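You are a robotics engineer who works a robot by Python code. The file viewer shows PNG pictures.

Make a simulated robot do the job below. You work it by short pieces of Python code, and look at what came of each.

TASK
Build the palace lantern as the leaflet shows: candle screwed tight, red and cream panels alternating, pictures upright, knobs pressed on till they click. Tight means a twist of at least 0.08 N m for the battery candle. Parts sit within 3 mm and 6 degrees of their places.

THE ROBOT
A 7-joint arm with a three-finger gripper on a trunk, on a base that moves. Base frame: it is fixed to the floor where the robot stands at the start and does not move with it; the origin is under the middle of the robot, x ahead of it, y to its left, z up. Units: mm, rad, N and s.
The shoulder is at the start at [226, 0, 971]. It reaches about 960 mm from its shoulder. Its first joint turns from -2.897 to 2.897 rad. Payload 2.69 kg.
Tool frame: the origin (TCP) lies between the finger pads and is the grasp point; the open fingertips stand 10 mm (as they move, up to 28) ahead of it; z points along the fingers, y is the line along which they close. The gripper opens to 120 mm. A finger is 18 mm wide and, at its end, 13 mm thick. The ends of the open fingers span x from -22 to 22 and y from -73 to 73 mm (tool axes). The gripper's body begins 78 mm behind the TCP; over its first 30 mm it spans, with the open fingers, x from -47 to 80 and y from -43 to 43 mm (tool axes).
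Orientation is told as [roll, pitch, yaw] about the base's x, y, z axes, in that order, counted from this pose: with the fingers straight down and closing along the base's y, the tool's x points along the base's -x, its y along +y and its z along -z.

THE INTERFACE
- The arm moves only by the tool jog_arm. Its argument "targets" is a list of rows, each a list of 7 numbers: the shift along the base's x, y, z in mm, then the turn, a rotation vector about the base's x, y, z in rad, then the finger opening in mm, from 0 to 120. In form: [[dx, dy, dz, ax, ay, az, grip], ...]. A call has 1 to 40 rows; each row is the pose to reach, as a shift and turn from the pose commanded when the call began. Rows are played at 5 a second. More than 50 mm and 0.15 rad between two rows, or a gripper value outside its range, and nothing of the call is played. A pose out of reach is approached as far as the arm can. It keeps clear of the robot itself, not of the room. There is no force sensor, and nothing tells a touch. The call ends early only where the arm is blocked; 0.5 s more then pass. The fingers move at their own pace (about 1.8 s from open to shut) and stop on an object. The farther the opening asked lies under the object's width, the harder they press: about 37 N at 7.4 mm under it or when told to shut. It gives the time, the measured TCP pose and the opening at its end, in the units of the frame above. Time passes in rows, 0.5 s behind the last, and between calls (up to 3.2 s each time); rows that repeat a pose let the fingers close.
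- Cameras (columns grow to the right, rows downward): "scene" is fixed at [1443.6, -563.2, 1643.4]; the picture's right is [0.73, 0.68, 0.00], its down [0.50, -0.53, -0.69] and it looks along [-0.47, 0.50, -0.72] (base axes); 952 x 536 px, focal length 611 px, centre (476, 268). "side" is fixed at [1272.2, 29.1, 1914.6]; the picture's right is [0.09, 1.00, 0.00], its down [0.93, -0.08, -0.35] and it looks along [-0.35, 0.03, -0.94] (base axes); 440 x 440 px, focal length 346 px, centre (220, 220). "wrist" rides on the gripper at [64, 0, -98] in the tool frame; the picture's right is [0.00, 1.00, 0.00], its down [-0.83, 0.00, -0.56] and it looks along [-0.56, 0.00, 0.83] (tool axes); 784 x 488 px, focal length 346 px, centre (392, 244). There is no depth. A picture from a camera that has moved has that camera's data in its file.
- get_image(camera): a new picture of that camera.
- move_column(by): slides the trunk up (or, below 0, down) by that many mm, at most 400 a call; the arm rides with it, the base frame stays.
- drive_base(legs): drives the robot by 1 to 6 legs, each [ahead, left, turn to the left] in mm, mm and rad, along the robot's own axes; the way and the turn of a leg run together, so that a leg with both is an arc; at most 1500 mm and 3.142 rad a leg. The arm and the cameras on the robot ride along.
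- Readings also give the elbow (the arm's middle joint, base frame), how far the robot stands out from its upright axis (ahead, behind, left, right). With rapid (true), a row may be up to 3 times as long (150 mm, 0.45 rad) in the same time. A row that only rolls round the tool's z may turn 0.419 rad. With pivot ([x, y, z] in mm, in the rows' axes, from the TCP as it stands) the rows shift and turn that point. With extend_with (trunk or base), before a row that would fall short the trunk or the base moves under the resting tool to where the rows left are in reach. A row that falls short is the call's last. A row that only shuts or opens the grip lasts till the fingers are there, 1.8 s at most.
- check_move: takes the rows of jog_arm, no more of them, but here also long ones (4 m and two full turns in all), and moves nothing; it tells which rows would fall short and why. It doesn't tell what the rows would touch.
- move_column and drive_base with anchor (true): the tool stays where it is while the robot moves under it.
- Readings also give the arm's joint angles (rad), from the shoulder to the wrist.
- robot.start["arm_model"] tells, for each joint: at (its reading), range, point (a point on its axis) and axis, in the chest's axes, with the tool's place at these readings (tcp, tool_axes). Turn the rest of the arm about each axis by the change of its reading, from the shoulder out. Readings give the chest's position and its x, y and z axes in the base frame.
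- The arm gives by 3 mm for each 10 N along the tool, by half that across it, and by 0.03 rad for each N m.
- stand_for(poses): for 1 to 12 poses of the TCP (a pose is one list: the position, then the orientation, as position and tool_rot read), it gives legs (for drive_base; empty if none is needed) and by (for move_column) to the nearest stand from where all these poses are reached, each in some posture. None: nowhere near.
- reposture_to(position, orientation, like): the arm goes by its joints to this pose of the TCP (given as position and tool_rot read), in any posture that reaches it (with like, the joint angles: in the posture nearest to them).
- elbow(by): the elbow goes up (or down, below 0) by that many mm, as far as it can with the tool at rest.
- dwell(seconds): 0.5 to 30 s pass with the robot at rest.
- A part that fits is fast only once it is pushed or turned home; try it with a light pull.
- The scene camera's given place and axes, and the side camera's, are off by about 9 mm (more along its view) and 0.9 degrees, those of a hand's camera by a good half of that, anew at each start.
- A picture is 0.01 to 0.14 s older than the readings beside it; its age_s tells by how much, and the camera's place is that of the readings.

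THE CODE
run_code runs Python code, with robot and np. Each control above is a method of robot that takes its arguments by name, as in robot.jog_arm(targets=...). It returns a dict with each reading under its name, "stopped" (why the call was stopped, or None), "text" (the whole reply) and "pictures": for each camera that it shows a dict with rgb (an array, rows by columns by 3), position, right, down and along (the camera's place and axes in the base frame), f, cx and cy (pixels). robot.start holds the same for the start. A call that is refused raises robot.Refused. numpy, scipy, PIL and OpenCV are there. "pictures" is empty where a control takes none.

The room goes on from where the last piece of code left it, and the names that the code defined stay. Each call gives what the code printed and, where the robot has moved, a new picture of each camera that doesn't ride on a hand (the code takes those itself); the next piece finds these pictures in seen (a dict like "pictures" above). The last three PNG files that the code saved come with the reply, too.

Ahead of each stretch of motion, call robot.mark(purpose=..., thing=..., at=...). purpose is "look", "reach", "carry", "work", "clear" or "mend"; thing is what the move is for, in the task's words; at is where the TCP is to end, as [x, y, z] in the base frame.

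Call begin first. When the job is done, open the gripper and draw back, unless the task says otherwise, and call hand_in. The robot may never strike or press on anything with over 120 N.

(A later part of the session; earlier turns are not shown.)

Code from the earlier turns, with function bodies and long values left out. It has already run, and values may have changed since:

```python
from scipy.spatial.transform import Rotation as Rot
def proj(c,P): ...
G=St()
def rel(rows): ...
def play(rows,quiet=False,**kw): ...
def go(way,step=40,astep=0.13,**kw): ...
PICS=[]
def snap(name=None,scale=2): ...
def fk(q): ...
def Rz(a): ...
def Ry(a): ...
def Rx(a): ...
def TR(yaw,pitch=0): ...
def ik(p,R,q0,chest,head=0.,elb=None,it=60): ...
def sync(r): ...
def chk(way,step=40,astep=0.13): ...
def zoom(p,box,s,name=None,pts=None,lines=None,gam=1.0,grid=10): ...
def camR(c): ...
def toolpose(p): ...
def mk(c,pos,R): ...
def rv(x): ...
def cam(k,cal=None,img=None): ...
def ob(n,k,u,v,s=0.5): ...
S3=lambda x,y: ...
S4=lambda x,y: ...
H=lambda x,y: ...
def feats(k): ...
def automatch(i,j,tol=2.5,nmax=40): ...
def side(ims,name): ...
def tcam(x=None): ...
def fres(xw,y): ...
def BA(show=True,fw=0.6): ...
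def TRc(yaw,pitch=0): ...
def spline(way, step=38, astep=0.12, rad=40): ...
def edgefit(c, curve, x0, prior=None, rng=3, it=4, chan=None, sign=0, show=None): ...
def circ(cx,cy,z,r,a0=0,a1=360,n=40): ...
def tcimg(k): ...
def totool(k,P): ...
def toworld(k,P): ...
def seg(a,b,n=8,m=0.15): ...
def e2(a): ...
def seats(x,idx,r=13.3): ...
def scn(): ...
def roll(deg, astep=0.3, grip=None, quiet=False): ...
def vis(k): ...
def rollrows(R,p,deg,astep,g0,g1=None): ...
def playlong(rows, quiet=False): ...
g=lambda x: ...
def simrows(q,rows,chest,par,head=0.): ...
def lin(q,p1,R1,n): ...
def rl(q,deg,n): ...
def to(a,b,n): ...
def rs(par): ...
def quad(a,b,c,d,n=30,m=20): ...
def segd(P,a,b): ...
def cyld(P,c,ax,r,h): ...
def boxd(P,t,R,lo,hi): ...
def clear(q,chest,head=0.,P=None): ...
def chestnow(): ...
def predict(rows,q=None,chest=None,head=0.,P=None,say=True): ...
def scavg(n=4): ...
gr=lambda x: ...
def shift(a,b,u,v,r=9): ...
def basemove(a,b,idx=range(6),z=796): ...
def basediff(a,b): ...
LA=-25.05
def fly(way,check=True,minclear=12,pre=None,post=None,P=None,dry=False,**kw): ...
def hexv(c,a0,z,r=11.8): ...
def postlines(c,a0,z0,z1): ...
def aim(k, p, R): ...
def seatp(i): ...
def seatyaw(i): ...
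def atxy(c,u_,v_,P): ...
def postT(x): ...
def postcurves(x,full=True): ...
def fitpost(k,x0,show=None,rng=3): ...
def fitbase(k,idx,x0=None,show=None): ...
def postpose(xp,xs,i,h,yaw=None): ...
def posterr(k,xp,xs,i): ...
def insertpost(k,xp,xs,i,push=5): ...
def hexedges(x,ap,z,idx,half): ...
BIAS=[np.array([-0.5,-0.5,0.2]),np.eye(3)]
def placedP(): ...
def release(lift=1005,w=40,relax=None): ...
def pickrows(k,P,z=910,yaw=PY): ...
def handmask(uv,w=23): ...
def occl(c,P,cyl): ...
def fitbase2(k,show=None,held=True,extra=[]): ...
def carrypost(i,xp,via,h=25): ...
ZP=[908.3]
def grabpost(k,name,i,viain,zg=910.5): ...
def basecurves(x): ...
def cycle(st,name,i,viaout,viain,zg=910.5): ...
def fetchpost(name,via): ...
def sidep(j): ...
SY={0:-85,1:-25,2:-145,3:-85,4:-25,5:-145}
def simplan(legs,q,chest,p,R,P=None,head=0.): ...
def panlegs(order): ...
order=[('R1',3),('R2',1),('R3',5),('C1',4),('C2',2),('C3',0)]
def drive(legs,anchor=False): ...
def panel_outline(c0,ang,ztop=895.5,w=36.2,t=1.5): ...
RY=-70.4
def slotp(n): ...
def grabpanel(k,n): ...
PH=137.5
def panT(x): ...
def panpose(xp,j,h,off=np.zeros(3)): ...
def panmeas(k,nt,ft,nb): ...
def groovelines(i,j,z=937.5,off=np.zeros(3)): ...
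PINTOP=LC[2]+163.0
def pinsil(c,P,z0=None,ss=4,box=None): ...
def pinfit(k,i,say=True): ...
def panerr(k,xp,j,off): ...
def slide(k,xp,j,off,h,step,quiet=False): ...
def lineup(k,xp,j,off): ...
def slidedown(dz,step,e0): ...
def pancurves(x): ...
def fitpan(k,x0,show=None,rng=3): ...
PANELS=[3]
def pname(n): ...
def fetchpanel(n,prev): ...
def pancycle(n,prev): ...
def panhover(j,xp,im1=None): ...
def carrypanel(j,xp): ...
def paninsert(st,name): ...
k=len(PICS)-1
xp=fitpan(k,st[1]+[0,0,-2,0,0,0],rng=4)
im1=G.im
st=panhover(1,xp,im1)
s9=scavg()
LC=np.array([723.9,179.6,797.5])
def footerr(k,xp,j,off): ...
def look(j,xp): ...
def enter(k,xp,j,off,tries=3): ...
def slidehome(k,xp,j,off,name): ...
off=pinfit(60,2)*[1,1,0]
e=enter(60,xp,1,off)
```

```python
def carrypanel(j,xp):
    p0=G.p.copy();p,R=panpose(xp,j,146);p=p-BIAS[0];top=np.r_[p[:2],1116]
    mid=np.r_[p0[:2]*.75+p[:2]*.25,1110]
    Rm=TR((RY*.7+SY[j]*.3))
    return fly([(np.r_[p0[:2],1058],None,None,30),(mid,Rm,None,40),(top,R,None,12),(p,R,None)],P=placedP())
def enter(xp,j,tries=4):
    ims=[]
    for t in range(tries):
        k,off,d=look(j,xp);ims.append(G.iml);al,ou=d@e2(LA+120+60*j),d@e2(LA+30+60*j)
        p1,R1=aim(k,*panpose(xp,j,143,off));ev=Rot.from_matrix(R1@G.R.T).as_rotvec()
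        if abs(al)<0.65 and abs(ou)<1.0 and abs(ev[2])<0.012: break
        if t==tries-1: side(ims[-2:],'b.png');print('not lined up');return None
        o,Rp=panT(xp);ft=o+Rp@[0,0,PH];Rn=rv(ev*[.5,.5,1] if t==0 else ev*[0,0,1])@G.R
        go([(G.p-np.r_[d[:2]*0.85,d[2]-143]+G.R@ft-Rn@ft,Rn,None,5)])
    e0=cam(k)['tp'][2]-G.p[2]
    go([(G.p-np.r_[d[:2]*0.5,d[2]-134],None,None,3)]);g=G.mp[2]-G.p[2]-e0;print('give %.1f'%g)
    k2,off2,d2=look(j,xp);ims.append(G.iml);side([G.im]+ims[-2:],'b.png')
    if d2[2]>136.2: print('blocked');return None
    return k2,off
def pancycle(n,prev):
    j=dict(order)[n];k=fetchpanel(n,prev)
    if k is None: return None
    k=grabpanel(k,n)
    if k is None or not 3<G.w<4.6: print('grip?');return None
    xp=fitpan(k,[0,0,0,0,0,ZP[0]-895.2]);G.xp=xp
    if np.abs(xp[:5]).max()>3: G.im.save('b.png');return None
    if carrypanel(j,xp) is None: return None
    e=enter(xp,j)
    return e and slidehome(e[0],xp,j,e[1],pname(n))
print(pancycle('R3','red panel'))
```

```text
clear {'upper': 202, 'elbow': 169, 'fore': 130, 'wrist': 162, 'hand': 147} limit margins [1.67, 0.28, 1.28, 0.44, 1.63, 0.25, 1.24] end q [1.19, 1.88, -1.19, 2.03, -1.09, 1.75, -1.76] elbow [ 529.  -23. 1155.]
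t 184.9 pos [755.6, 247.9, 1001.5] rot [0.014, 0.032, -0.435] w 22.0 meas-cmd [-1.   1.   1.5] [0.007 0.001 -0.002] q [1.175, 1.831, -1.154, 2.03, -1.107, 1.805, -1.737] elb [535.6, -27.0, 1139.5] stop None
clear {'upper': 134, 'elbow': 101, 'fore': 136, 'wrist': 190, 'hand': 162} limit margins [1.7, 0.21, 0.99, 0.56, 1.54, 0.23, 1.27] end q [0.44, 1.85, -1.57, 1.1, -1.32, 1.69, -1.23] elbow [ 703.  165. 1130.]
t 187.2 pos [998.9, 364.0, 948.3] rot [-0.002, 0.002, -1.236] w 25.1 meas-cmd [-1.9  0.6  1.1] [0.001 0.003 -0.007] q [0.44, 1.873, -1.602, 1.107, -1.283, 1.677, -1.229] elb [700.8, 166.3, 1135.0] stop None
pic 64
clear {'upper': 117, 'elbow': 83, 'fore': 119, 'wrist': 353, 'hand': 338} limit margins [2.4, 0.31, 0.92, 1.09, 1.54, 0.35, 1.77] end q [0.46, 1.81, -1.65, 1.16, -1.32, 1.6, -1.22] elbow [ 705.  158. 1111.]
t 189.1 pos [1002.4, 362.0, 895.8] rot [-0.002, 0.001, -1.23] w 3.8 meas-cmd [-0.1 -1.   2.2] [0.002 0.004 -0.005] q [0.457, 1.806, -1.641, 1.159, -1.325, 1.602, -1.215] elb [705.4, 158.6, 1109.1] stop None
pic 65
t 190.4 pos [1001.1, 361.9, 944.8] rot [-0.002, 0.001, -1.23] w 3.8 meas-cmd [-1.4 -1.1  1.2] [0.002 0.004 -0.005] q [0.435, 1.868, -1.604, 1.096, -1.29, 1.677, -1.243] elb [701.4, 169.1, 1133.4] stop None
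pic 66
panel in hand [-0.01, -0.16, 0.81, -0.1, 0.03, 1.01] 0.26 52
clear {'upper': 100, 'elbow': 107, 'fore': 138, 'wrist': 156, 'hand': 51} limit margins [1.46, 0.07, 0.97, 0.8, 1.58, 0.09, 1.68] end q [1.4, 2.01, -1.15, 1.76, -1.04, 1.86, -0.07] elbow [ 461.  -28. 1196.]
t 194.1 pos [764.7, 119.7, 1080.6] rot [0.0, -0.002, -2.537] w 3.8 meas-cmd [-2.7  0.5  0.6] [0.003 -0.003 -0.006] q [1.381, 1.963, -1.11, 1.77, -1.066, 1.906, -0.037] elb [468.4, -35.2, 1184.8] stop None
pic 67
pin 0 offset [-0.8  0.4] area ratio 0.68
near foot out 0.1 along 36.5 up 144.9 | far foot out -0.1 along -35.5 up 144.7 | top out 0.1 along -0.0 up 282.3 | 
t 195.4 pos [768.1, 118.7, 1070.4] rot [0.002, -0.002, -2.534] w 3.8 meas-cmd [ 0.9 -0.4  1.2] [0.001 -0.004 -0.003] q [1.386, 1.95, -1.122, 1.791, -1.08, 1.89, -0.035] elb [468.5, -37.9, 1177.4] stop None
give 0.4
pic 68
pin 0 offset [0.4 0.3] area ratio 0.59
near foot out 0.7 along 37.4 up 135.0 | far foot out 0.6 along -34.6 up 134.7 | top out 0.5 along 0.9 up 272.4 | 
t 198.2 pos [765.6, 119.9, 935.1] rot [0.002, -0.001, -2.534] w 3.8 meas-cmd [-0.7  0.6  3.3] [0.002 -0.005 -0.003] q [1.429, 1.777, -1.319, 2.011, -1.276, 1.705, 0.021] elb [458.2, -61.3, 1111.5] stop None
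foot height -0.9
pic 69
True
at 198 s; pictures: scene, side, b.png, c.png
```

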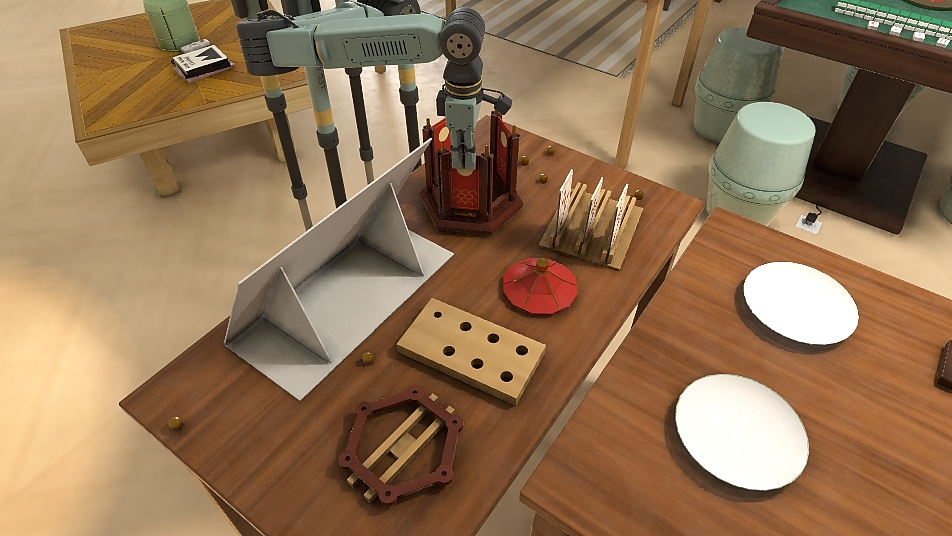

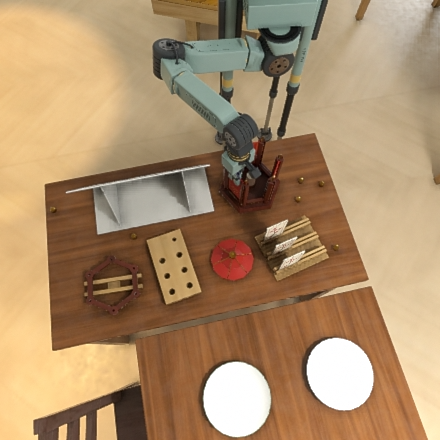

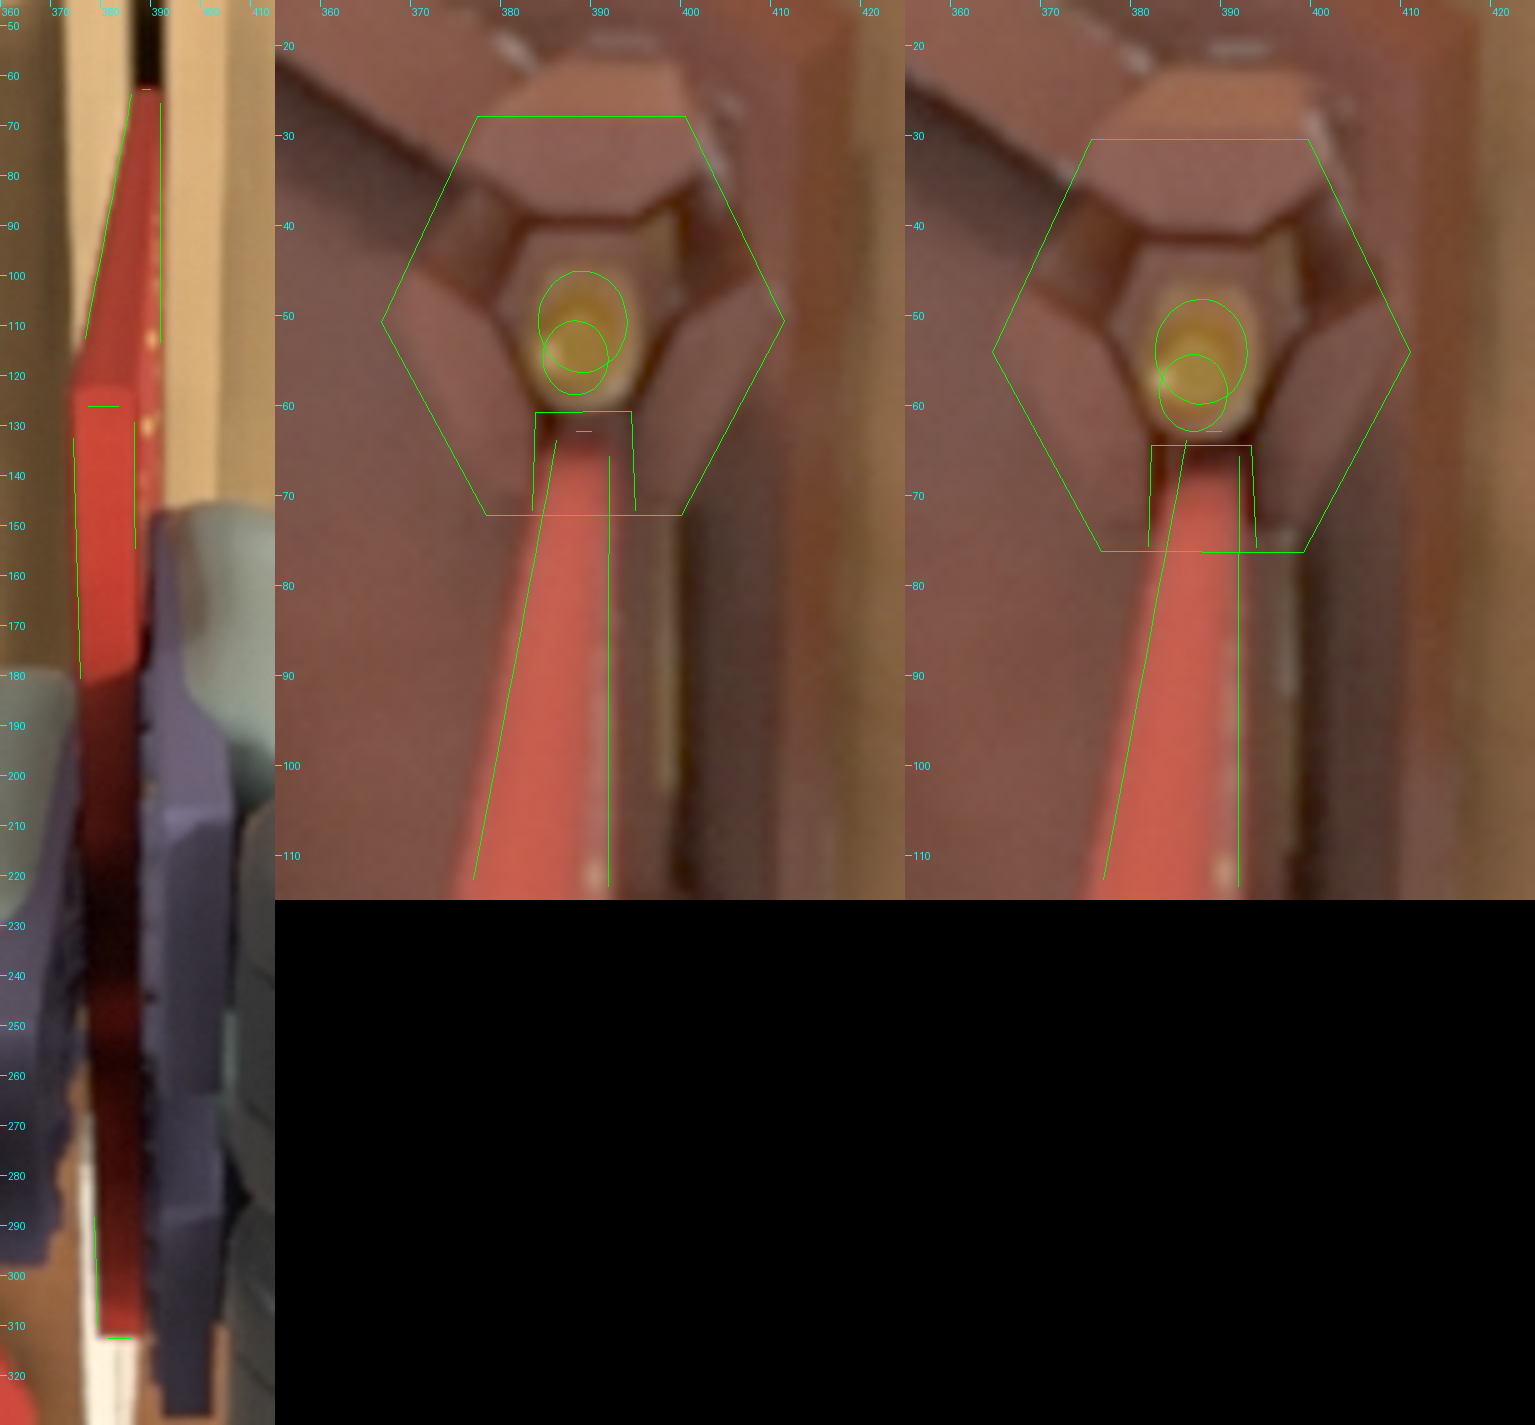

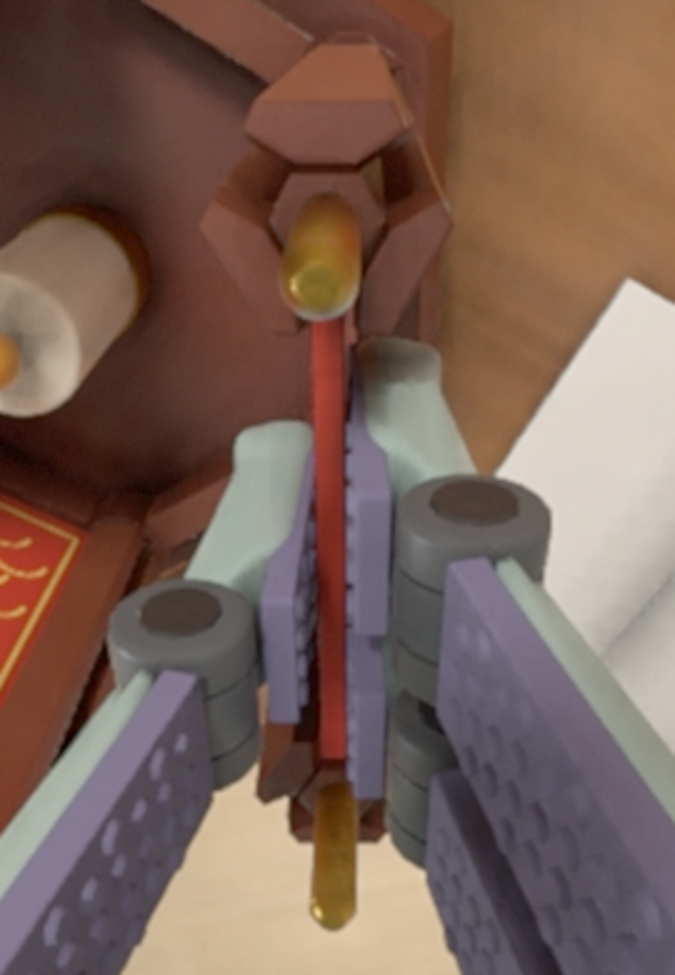

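```python
import inspect
print(order,SY,[slotp(n) for n in ('C1','C2','C3')])
print(pancycle('C1','red panel'))
```

```text
[('R1', 3), ('R2', 1), ('R3', 5), ('C1', 4), ('C2', 2), ('C3', 0)] {0: -85, 1: -25, 2: -145, 3: -85, 4: -25, 5: -145} [array([929.3, 236.3, 895.2]), array([981. , 254.6, 895.2]), array([1032.8,  272.9,  895.2])]
clear {'upper': 273, 'elbow': 241, 'fore': 117, 'wrist': 43, 'hand': 21} limit margins [1.43, 0.27, 1.24, 0.55, 1.59, 0.25, 2.98] end q [1.43, 1.9, -1.24, 1.92, -1.14, 1.76, -0.02] elbow [ 457.  -49. 1157.]
t 200.2 pos [765.2, 119.6, 1002.9] rot [0.002, -0.001, -2.534] w 21.9 meas-cmd [-1.1  0.3  2.9] [0.002 -0.005 -0.003] q [1.415, 1.861, -1.211, 1.922, -1.168, 1.791, -0.002] elb [459.1, -52.1, 1144.5] stop None
clear {'upper': 131, 'elbow': 99, 'fore': 101, 'wrist': 91, 'hand': 37} limit margins [1.45, 0.24, 1.1, 0.65, 1.56, 0.22, 1.76] end q [0.86, 1.84, -1.46, 1.5, -1.31, 1.69, -1.24] elbow [ 629.   41. 1130.]
t 203.3 pos [928.5, 236.2, 949.0] rot [0.001, 0.005, -1.232] w 26.0 meas-cmd [-0.8 -0.1  1.8] [0.005 0.001 -0.003] q [0.852, 1.812, -1.435, 1.491, -1.333, 1.719, -1.237] elb [627.9, 39.1, 1121.3] stop None
pic 70
clear {'upper': 108, 'elbow': 76, 'fore': 62, 'wrist': 209, 'hand': 195} limit margins [1.99, 0.37, 1.06, 1.01, 1.46, 0.31, 1.77] end q [0.87, 1.75, -1.5, 1.55, -1.4, 1.64, -1.21] elbow [ 633.   33. 1097.]
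t 205.2 pos [928.8, 237.3, 896.5] rot [0.002, 0.0, -1.231] w 4.0 meas-cmd [-1.   0.9  2.9] [0.006 -0.000 -0.003] q [0.866, 1.749, -1.496, 1.546, -1.396, 1.648, -1.215] elb [631.3, 35.1, 1096.4] stop None
pic 71
t 206.5 pos [929.0, 235.7, 945.1] rot [0.002, 0.0, -1.231] w 4.0 meas-cmd [-0.8 -0.7  1.5] [0.006 -0.000 -0.003] q [0.855, 1.812, -1.44, 1.499, -1.339, 1.714, -1.234] elb [629.2, 38.9, 1122.0] stop None
pic 72
panel in hand [-0.88, -0.22, 0.31, 0.56, 0.19, 1.45] 0.22 51
clear {'upper': 117, 'elbow': 94, 'fore': 99, 'wrist': 129, 'hand': 76} limit margins [1.24, 0.12, 1.13, 0.6, 1.53, 0.06, 0.86] end q [1.62, 1.99, -1.02, 1.97, -0.95, 1.86, -2.14] elbow [ 391.  -43. 1193.]
t 209.5 pos [691.9, 114.9, 1082.8] rot [-0.007, 0.002, -0.437] w 4.0 meas-cmd [-1.3  1.3  2.4] [-0.001 0.005 -0.003] q [1.576, 1.943, -0.991, 1.958, -0.977, 1.918, -2.105] elb [400.1, -49.0, 1176.8] stop None
pic 73
pin 4 offset [-0.3 -0.3] area ratio 0.71
near foot out -1.0 along -37.3 up 147.0 | far foot out -1.0 along 34.7 up 146.7 | top out -1.4 along -0.9 up 284.4 | 
t 210.2 pos [692.7, 112.5, 1079.6] rot [-0.005, 0.002, -0.437] w 4.0 meas-cmd [-0.9  0.3  3. ] [0.000 0.006 -0.003] q [1.576, 1.934, -0.998, 1.963, -0.984, 1.915, -2.107] elb [404.1, -50.8, 1174.4] stop None
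pic 74
pin 4 offset [-0.2 -1. ] area ratio 0.70
near foot out -0.4 along -36.0 up 142.3 | far foot out -0.4 along 36.0 up 142.0 | top out -0.6 along 0.6 up 279.7 | 
t 211.2 pos [692.5, 112.7, 1069.3] rot [-0.005, 0.002, -0.437] w 4.0 meas-cmd [-1.   0.6  0.9] [0.000 0.006 -0.003] q [1.581, 1.922, -1.007, 1.983, -0.997, 1.906, -2.101] elb [400.3, -51.5, 1169.2] stop None
give -1.1
pic 75
pin 4 offset [-0.5 -1.3] area ratio 0.70
near foot out -0.6 along -35.9 up 133.9 | far foot out -0.6 along 36.1 up 133.7 | top out -0.8 along 0.6 up 271.3 | 
t 213.7 pos [693.0, 112.0, 935.4] rot [-0.005, 0.0, -0.437] w 4.0 meas-cmd [-0.2 -0.   3.3] [-0.000 0.005 -0.003] q [1.642, 1.817, -1.271, 2.21, -1.196, 1.662, -2.084] elb [383.3, -68.3, 1127.0] stop None
foot height -1.0
pic 76
True
at 214 s; pictures: scene, side, b.png, c.png
```

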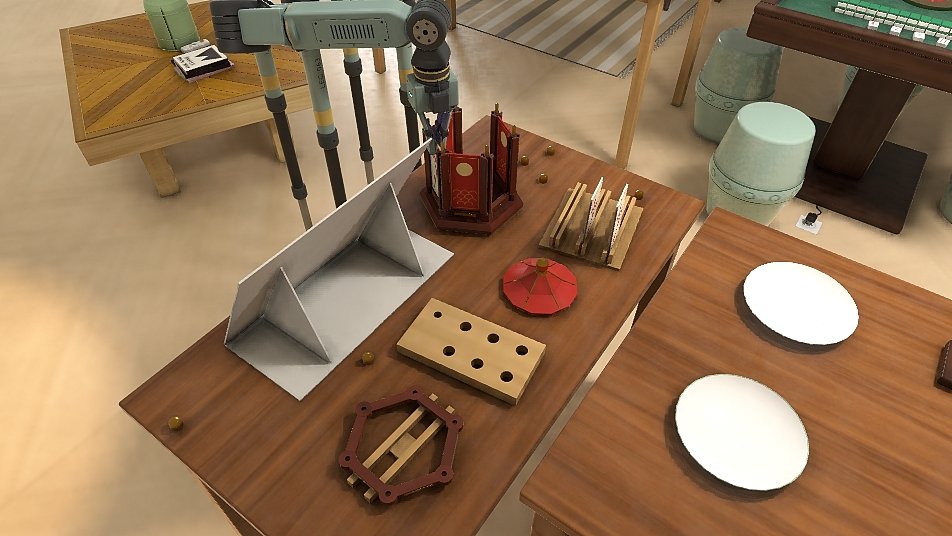

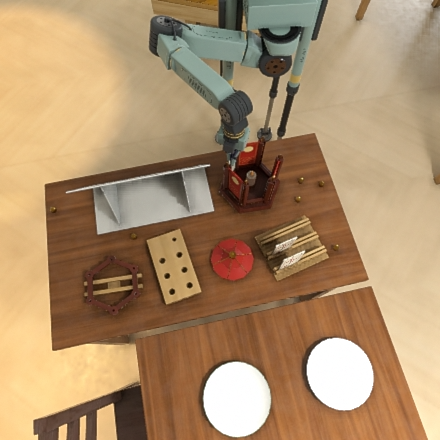

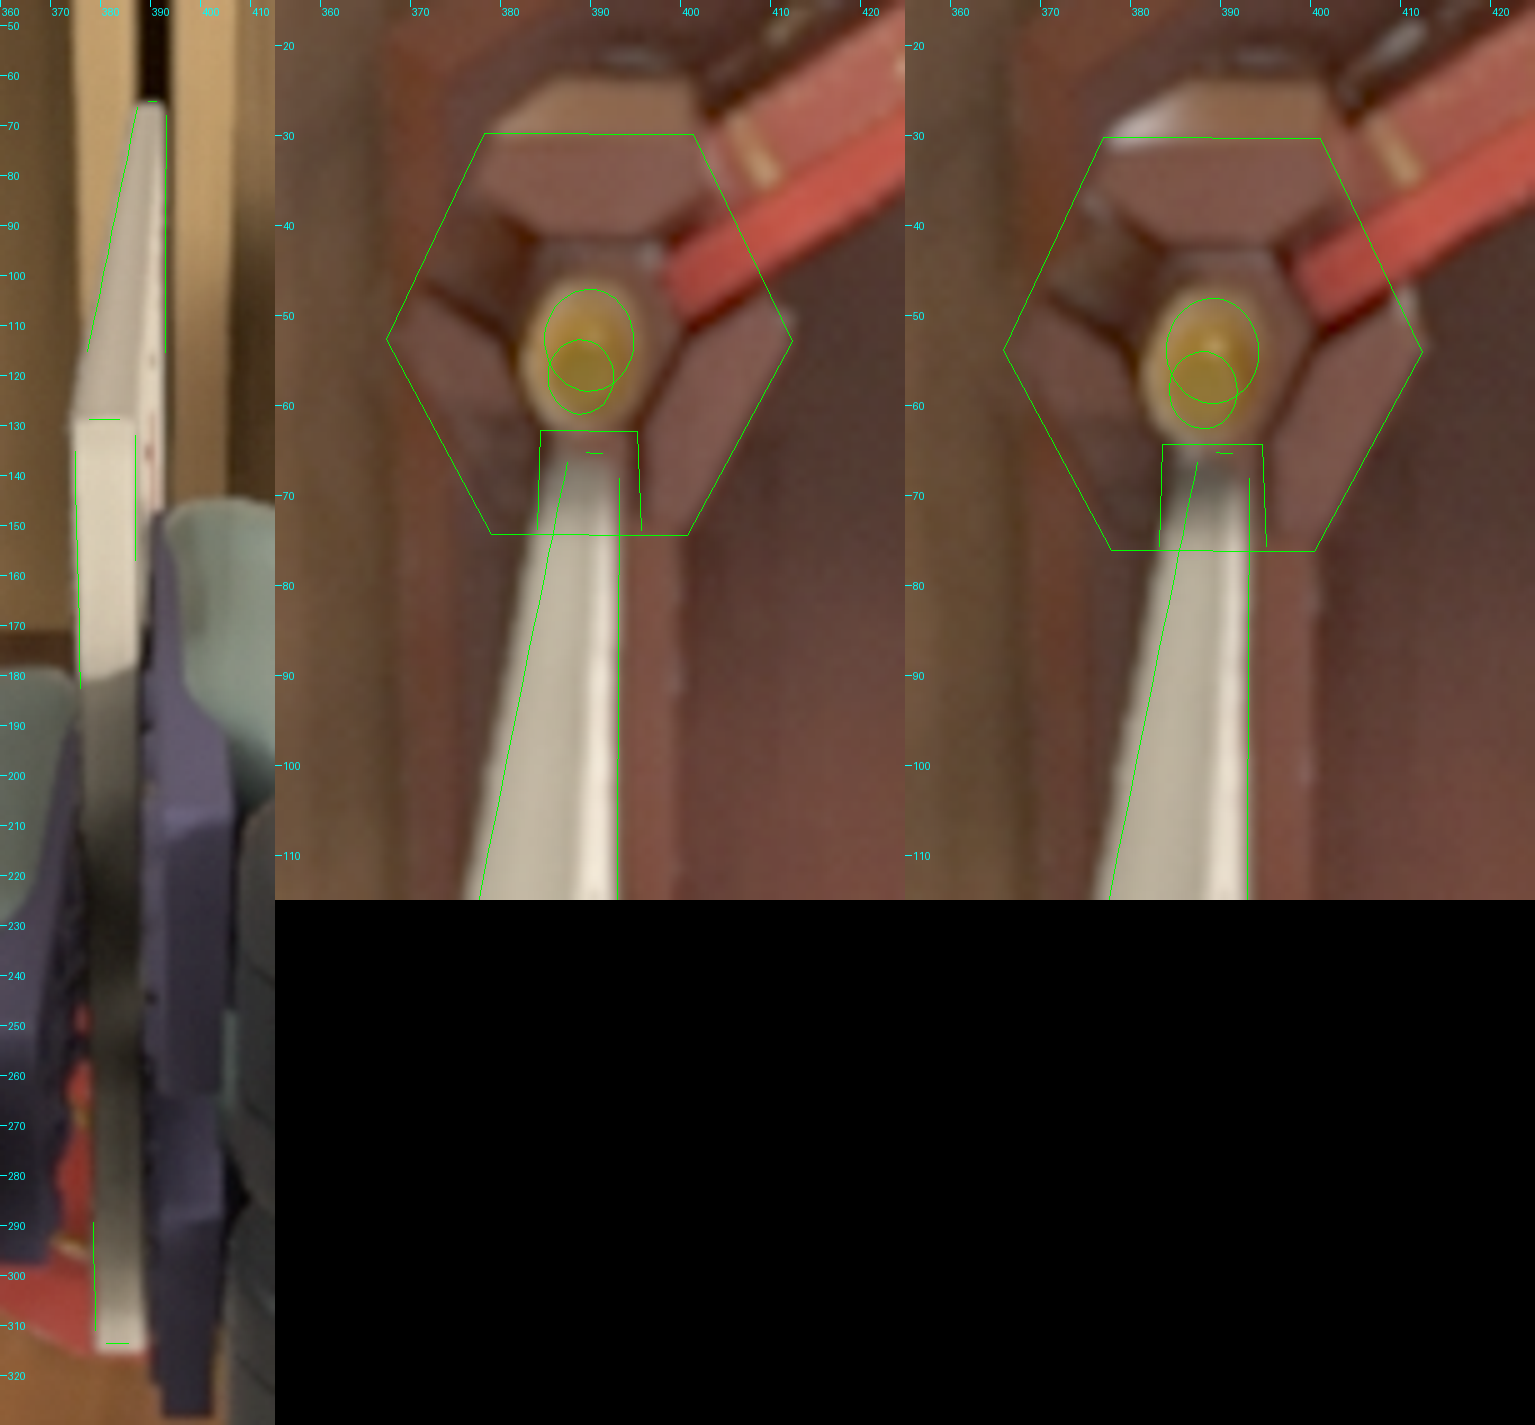

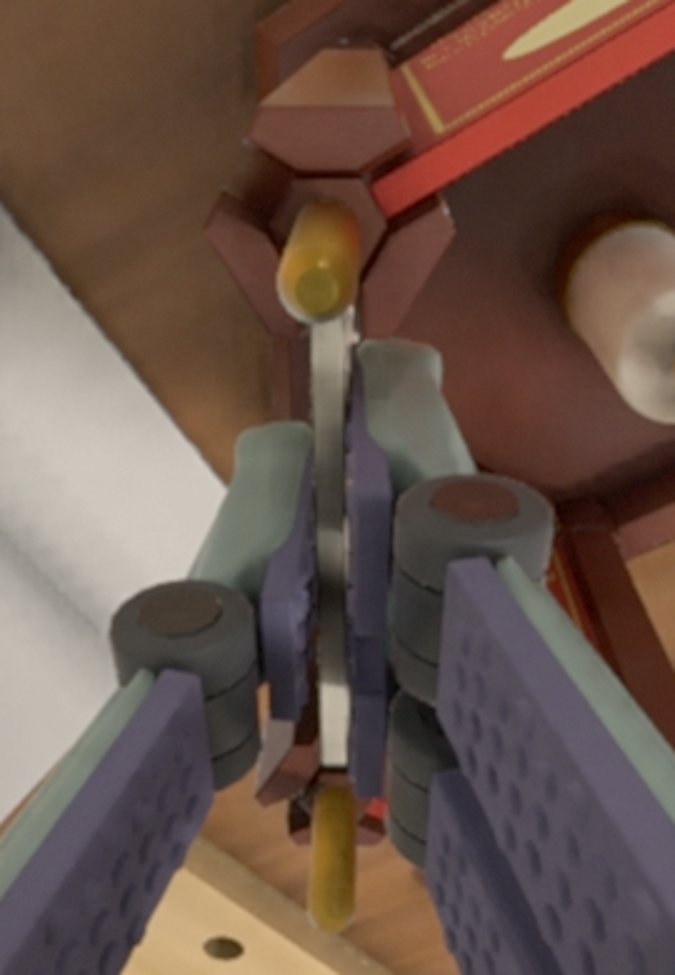

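```python
print(pancycle('C2','cream panel'))
```

```text
clear {'upper': 325, 'elbow': 315, 'fore': 143, 'wrist': 64, 'hand': 33} limit margins [1.21, 0.27, 1.29, 0.35, 1.66, 0.27, 0.88] end q [1.65, 1.89, -1.15, 2.12, -1.07, 1.74, -2.12] elbow [ 383.  -57. 1158.]
t 215.8 pos [692.0, 110.8, 1003.2] rot [-0.004, 0.0, -0.437] w 22.0 meas-cmd [-1.2 -1.2  3.2] [0.000 0.004 -0.003] q [1.639, 1.892, -1.14, 2.114, -1.07, 1.751, -2.114] elb [384.0, -59.4, 1158.1] stop None
clear {'upper': 114, 'elbow': 87, 'fore': 105, 'wrist': 104, 'hand': 49} limit margins [1.24, 0.2, 1.03, 0.47, 1.55, 0.24, 0.91] end q [0.69, 1.85, -1.54, 1.25, -1.31, 1.69, -1.33] elbow [ 664.   88. 1131.]
t 218.6 pos [979.5, 254.7, 948.6] rot [0.004, 0.003, -1.232] w 25.6 meas-cmd [-1.5  0.1  1.4] [0.004 -0.003 -0.003] q [0.693, 1.908, -1.607, 1.253, -1.239, 1.641, -1.344] elb [657.7, 88.3, 1151.0] stop None
pic 77
clear {'upper': 106, 'elbow': 75, 'fore': 88, 'wrist': 258, 'hand': 245} limit margins [2.16, 0.28, 0.91, 1.23, 1.57, 0.38, 1.66] end q [0.7, 1.84, -1.66, 1.3, -1.29, 1.57, -1.33] elbow [ 665.   84. 1122.]
t 220.5 pos [981.8, 253.4, 895.3] rot [0.002, 0.001, -1.232] w 4.0 meas-cmd [-1.2 -0.7  1.9] [0.004 -0.003 -0.005] q [0.702, 1.84, -1.653, 1.299, -1.29, 1.566, -1.325] elb [664.5, 86.2, 1122.3] stop None
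pic 78
t 221.9 pos [981.6, 254.0, 945.9] rot [0.002, 0.001, -1.232] w 4.0 meas-cmd [-1.4 -0.1  2.5] [0.004 -0.003 -0.005] q [0.686, 1.899, -1.609, 1.246, -1.248, 1.639, -1.346] elb [662.4, 90.8, 1145.0] stop None
pic 79
panel in hand [0.22, -0.18, 0.99, -0.03, 0.17, 0.06] 0.21 54
clear {'upper': 120, 'elbow': 106, 'fore': 121, 'wrist': 174, 'hand': 92} limit margins [1.49, 0.08, 0.97, 0.47, 1.62, 0.11, 1.59] end q [1.37, 2.0, -0.94, 2.09, -0.86, 1.84, 0.36] elbow [ 468.  -25. 1199.]
t 225.6 pos [680.7, 240.3, 1081.9] rot [-0.001, -0.003, -2.532] w 4.0 meas-cmd [-2.2  0.5  2.8] [0.003 -0.003 -0.003] q [1.363, 1.997, -0.927, 2.087, -0.857, 1.847, 0.361] elb [468.4, -24.7, 1198.5] stop None
pic 80
pin 2 offset [-0.5  1.4] area ratio 0.75
near foot out -0.4 along -36.3 up 147.4 | far foot out -0.4 along 35.7 up 147.1 | top out -0.7 along 0.3 up 284.8 | 
t 227.0 pos [682.4, 240.2, 1068.2] rot [-0.001, -0.003, -2.53] w 4.0 meas-cmd [-0.2  0.4  2.4] [0.003 -0.003 -0.001] q [1.367, 1.979, -0.948, 2.121, -0.878, 1.824, 0.367] elb [467.9, -27.7, 1190.2] stop None
give -0.9
pic 81
pin 2 offset [0.2 1.2] area ratio 0.70
near foot out -0.8 along -36.9 up 132.9 | far foot out -0.9 along 35.1 up 132.6 | top out -0.9 along -0.2 up 270.3 | 
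t 229.7 pos [681.2, 240.0, 935.4] rot [-0.001, -0.001, -2.532] w 4.0 meas-cmd [-0.7 -0.2  4.9] [0.005 -0.004 -0.003] q [1.384, 1.833, -1.213, 2.36, -1.133, 1.627, 0.424] elb [470.4, -51.9, 1135.1] stop None
foot height 0.3
pic 82
True
at 230 s; pictures: scene, side, b.png, c.png
```

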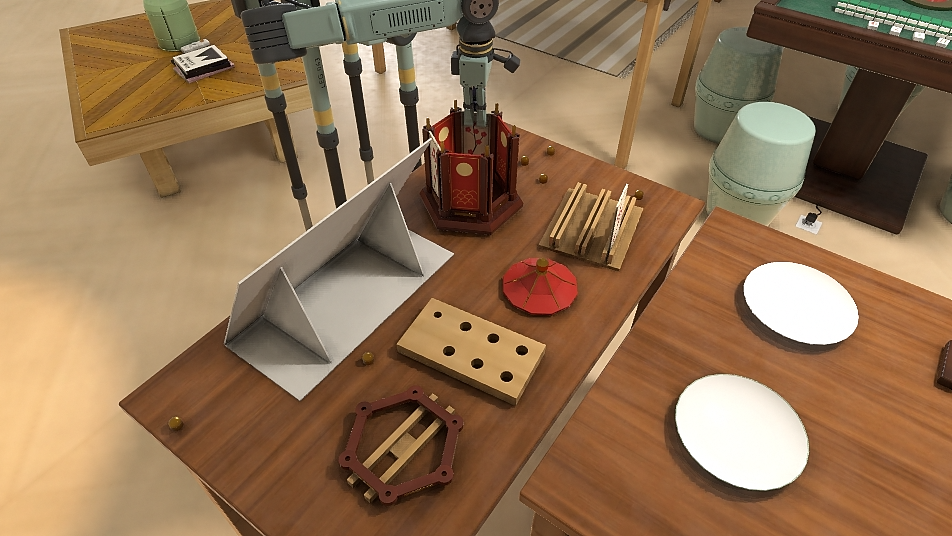

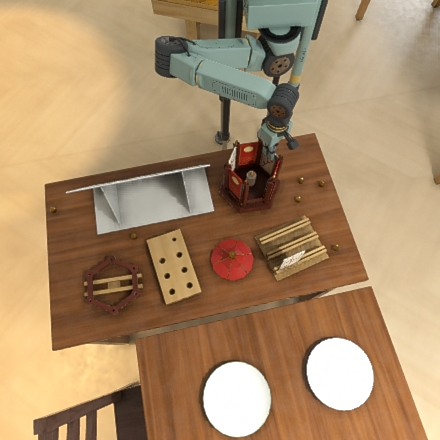

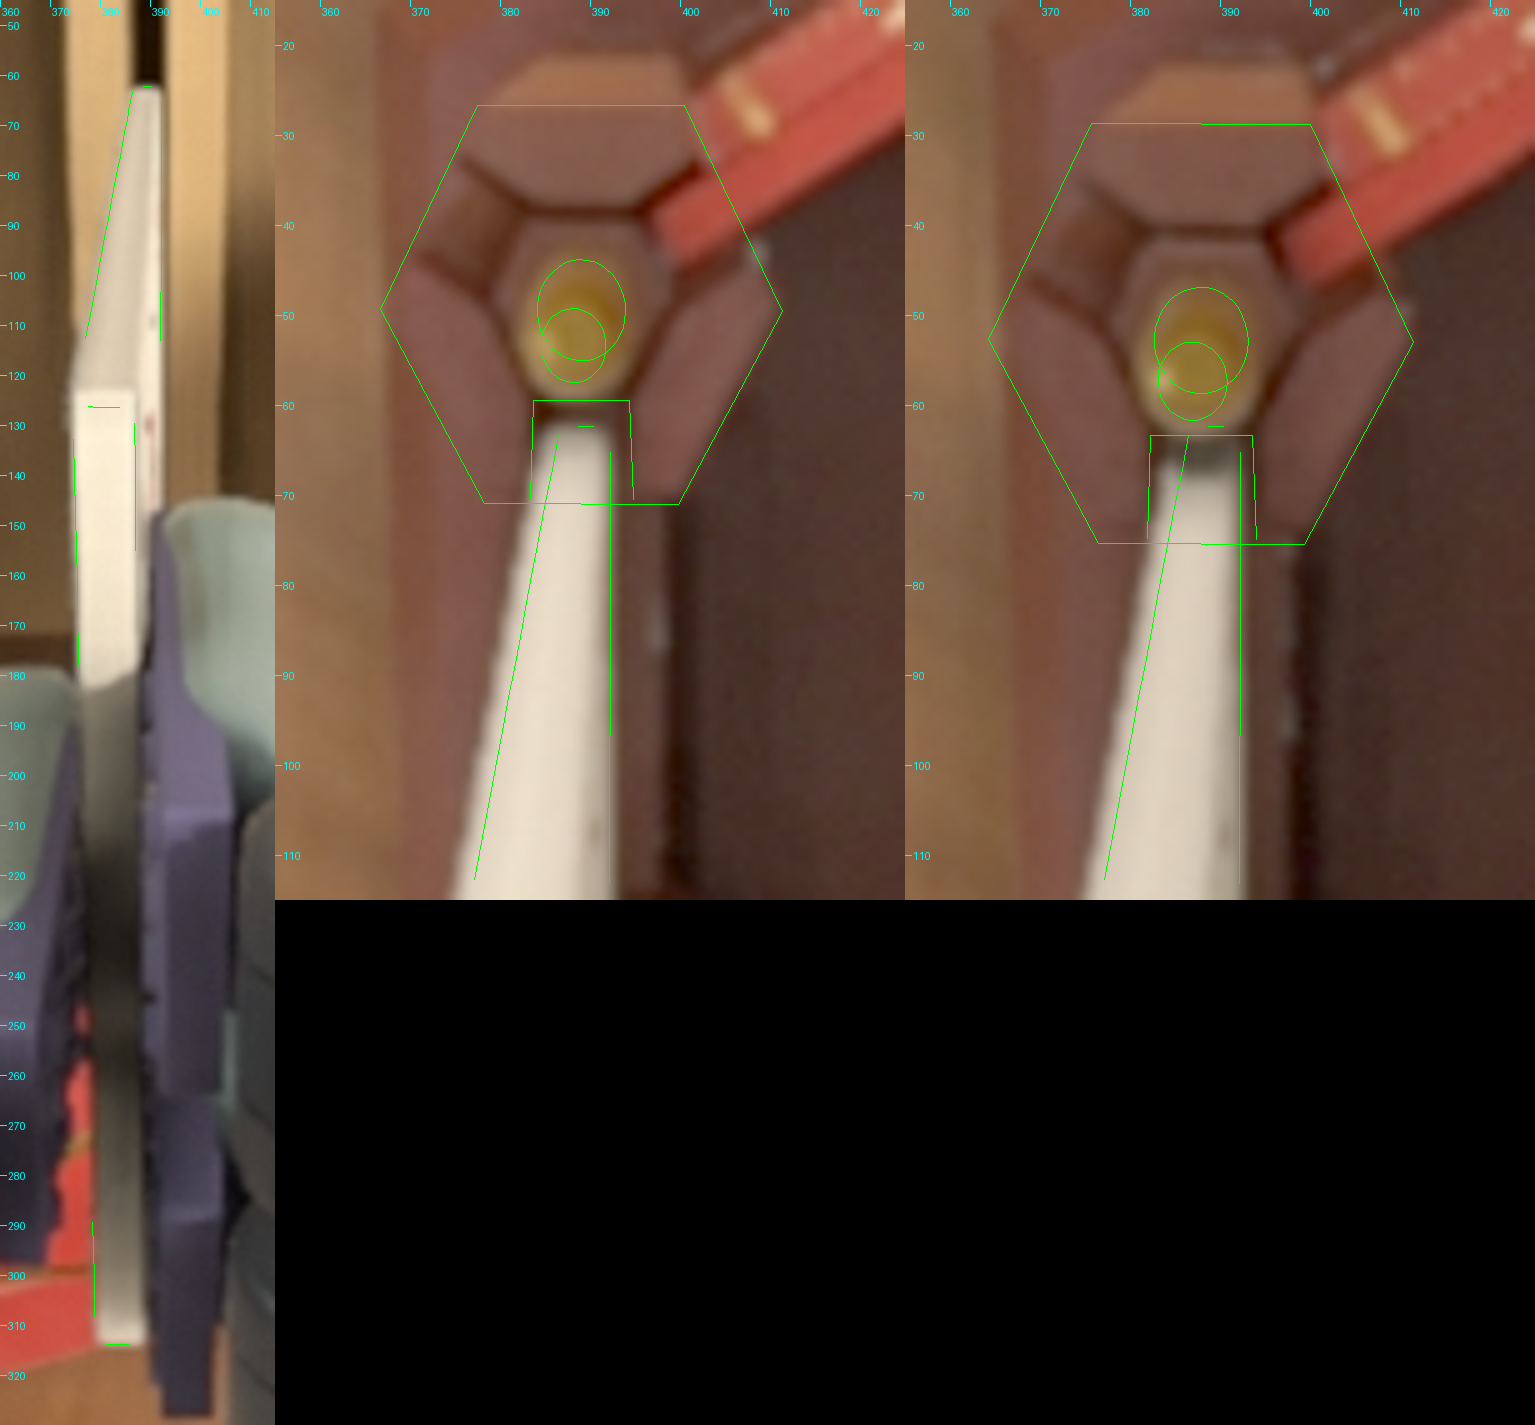

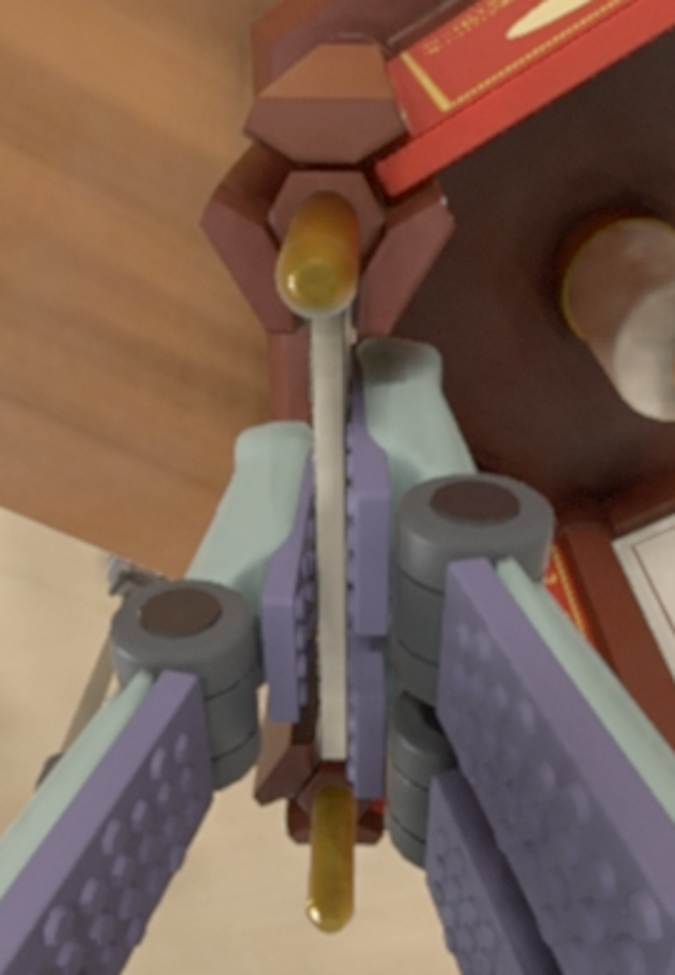

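```python
print(pancycle('C3','cream panel'))
```

```text
clear {'upper': 273, 'elbow': 241, 'fore': 185, 'wrist': 175, 'hand': 161} limit margins [1.48, 0.27, 1.35, 0.21, 1.73, 0.28, 2.58] end q [1.37, 1.89, -1.07, 2.26, -0.99, 1.73, 0.4] elbow [ 471.  -42. 1161.]
t 231.6 pos [680.9, 240.1, 1001.8] rot [-0.001, -0.001, -2.53] w 22.0 meas-cmd [-1.  -0.1  1.8] [0.005 -0.004 -0.001] q [1.382, 1.902, -1.059, 2.258, -0.986, 1.721, 0.396] elb [467.5, -43.9, 1163.7] stop None
clear {'upper': 120, 'elbow': 89, 'fore': 120, 'wrist': 195, 'hand': 160} limit margins [1.5, 0.24, 0.98, 0.33, 1.52, 0.21, 1.54] end q [0.49, 1.84, -1.59, 0.93, -1.34, 1.71, -1.46] elbow [ 698.  148. 1124.]
t 235.0 pos [1031.7, 274.5, 948.2] rot [-0.002, 0.003, -1.235] w 25.9 meas-cmd [-1.1  1.6  1. ] [0.002 0.003 -0.006] q [0.483, 1.78, -1.477, 0.923, -1.456, 1.775, -1.445] elb [699.5, 151.1, 1109.0] stop None
pic 83
clear {'upper': 88, 'elbow': 57, 'fore': 85, 'wrist': 307, 'hand': 297} limit margins [2.35, 0.4, 1.04, 0.91, 1.38, 0.26, 1.56] end q [0.52, 1.71, -1.53, 0.99, -1.48, 1.68, -1.43] elbow [ 701.  136. 1084.]
t 236.9 pos [1033.7, 273.2, 896.6] rot [0.003, 0.004, -1.228] w 4.2 meas-cmd [-0.6  1.3  2.8] [0.006 0.002 -0.003] q [0.518, 1.707, -1.506, 0.998, -1.485, 1.695, -1.422] elb [701.5, 136.2, 1082.4] stop None
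pic 84
t 238.2 pos [1033.7, 272.0, 945.9] rot [0.003, 0.004, -1.228] w 4.2 meas-cmd [-0.6  0.1  2.1] [0.006 0.002 -0.003] q [0.49, 1.775, -1.478, 0.93, -1.456, 1.761, -1.452] elb [699.8, 144.5, 1106.1] stop None
pic 85
panel in hand [-0.22, -0.01, -0.82, -0.51, 0.15, 0.31] 0.48 55
clear {'upper': 87, 'elbow': 80, 'fore': 112, 'wrist': 192, 'hand': 93} limit margins [1.65, 0.08, 1.04, 0.65, 1.42, 0.08, 1.43] end q [1.22, 2.0, -1.16, 1.74, -1.05, 1.85, -0.97] elbow [ 516.   -9. 1195.]
t 241.2 pos [797.8, 186.3, 1081.7] rot [0.008, 0.011, -1.482] w 4.2 meas-cmd [-0.6  0.   2.4] [0.005 -0.004 -0.000] q [1.176, 1.925, -1.096, 1.74, -1.107, 1.932, -0.92] elb [530.1, -14.8, 1172.3] stop None
pic 86
pin 1 offset [ 0.7 -0.1] area ratio 0.70
near foot out 0.2 along 37.0 up 146.9 | far foot out 0.4 along -35.0 up 146.6 | top out -0.1 along 0.5 up 284.2 | 
t 241.8 pos [797.9, 186.6, 1077.7] rot [0.004, 0.005, -1.488] w 4.2 meas-cmd [-0.6  0.9  2.1] [0.001 -0.002 -0.004] q [1.178, 1.922, -1.103, 1.749, -1.11, 1.929, -0.911] elb [530.5, -14.1, 1168.4] stop None
pic 87
pin 1 offset [ 0.5 -0.3] area ratio 0.70
near foot out -0.1 along 36.5 up 142.1 | far foot out -0.4 along -35.5 up 142.2 | top out -0.2 along 0.6 up 279.7 | 
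t 242.7 pos [798.2, 185.9, 1069.5] rot [0.003, 0.007, -1.49] w 4.2 meas-cmd [-0.4  0.5  2.1] [0.003 -0.001 -0.006] q [1.192, 1.932, -1.126, 1.759, -1.103, 1.899, -0.922] elb [526.9, -15.0, 1172.3] stop None
give 0.2
pic 88
pin 1 offset [-0.3 -0.2] area ratio 0.70
near foot out 0.6 along 35.8 up 134.5 | far foot out 0.2 along -36.2 up 134.4 | top out 0.5 along -0.2 up 271.9 | 
t 245.5 pos [797.7, 185.8, 936.1] rot [0.005, 0.006, -1.489] w 4.2 meas-cmd [-1.   0.4  5.6] [0.002 -0.003 -0.005] q [1.237, 1.756, -1.316, 1.976, -1.297, 1.719, -0.869] elb [521.5, -41.8, 1102.0] stop None
foot height 0.8
pic 89
True
at 246 s; pictures: scene, side, b.png, c.png
```

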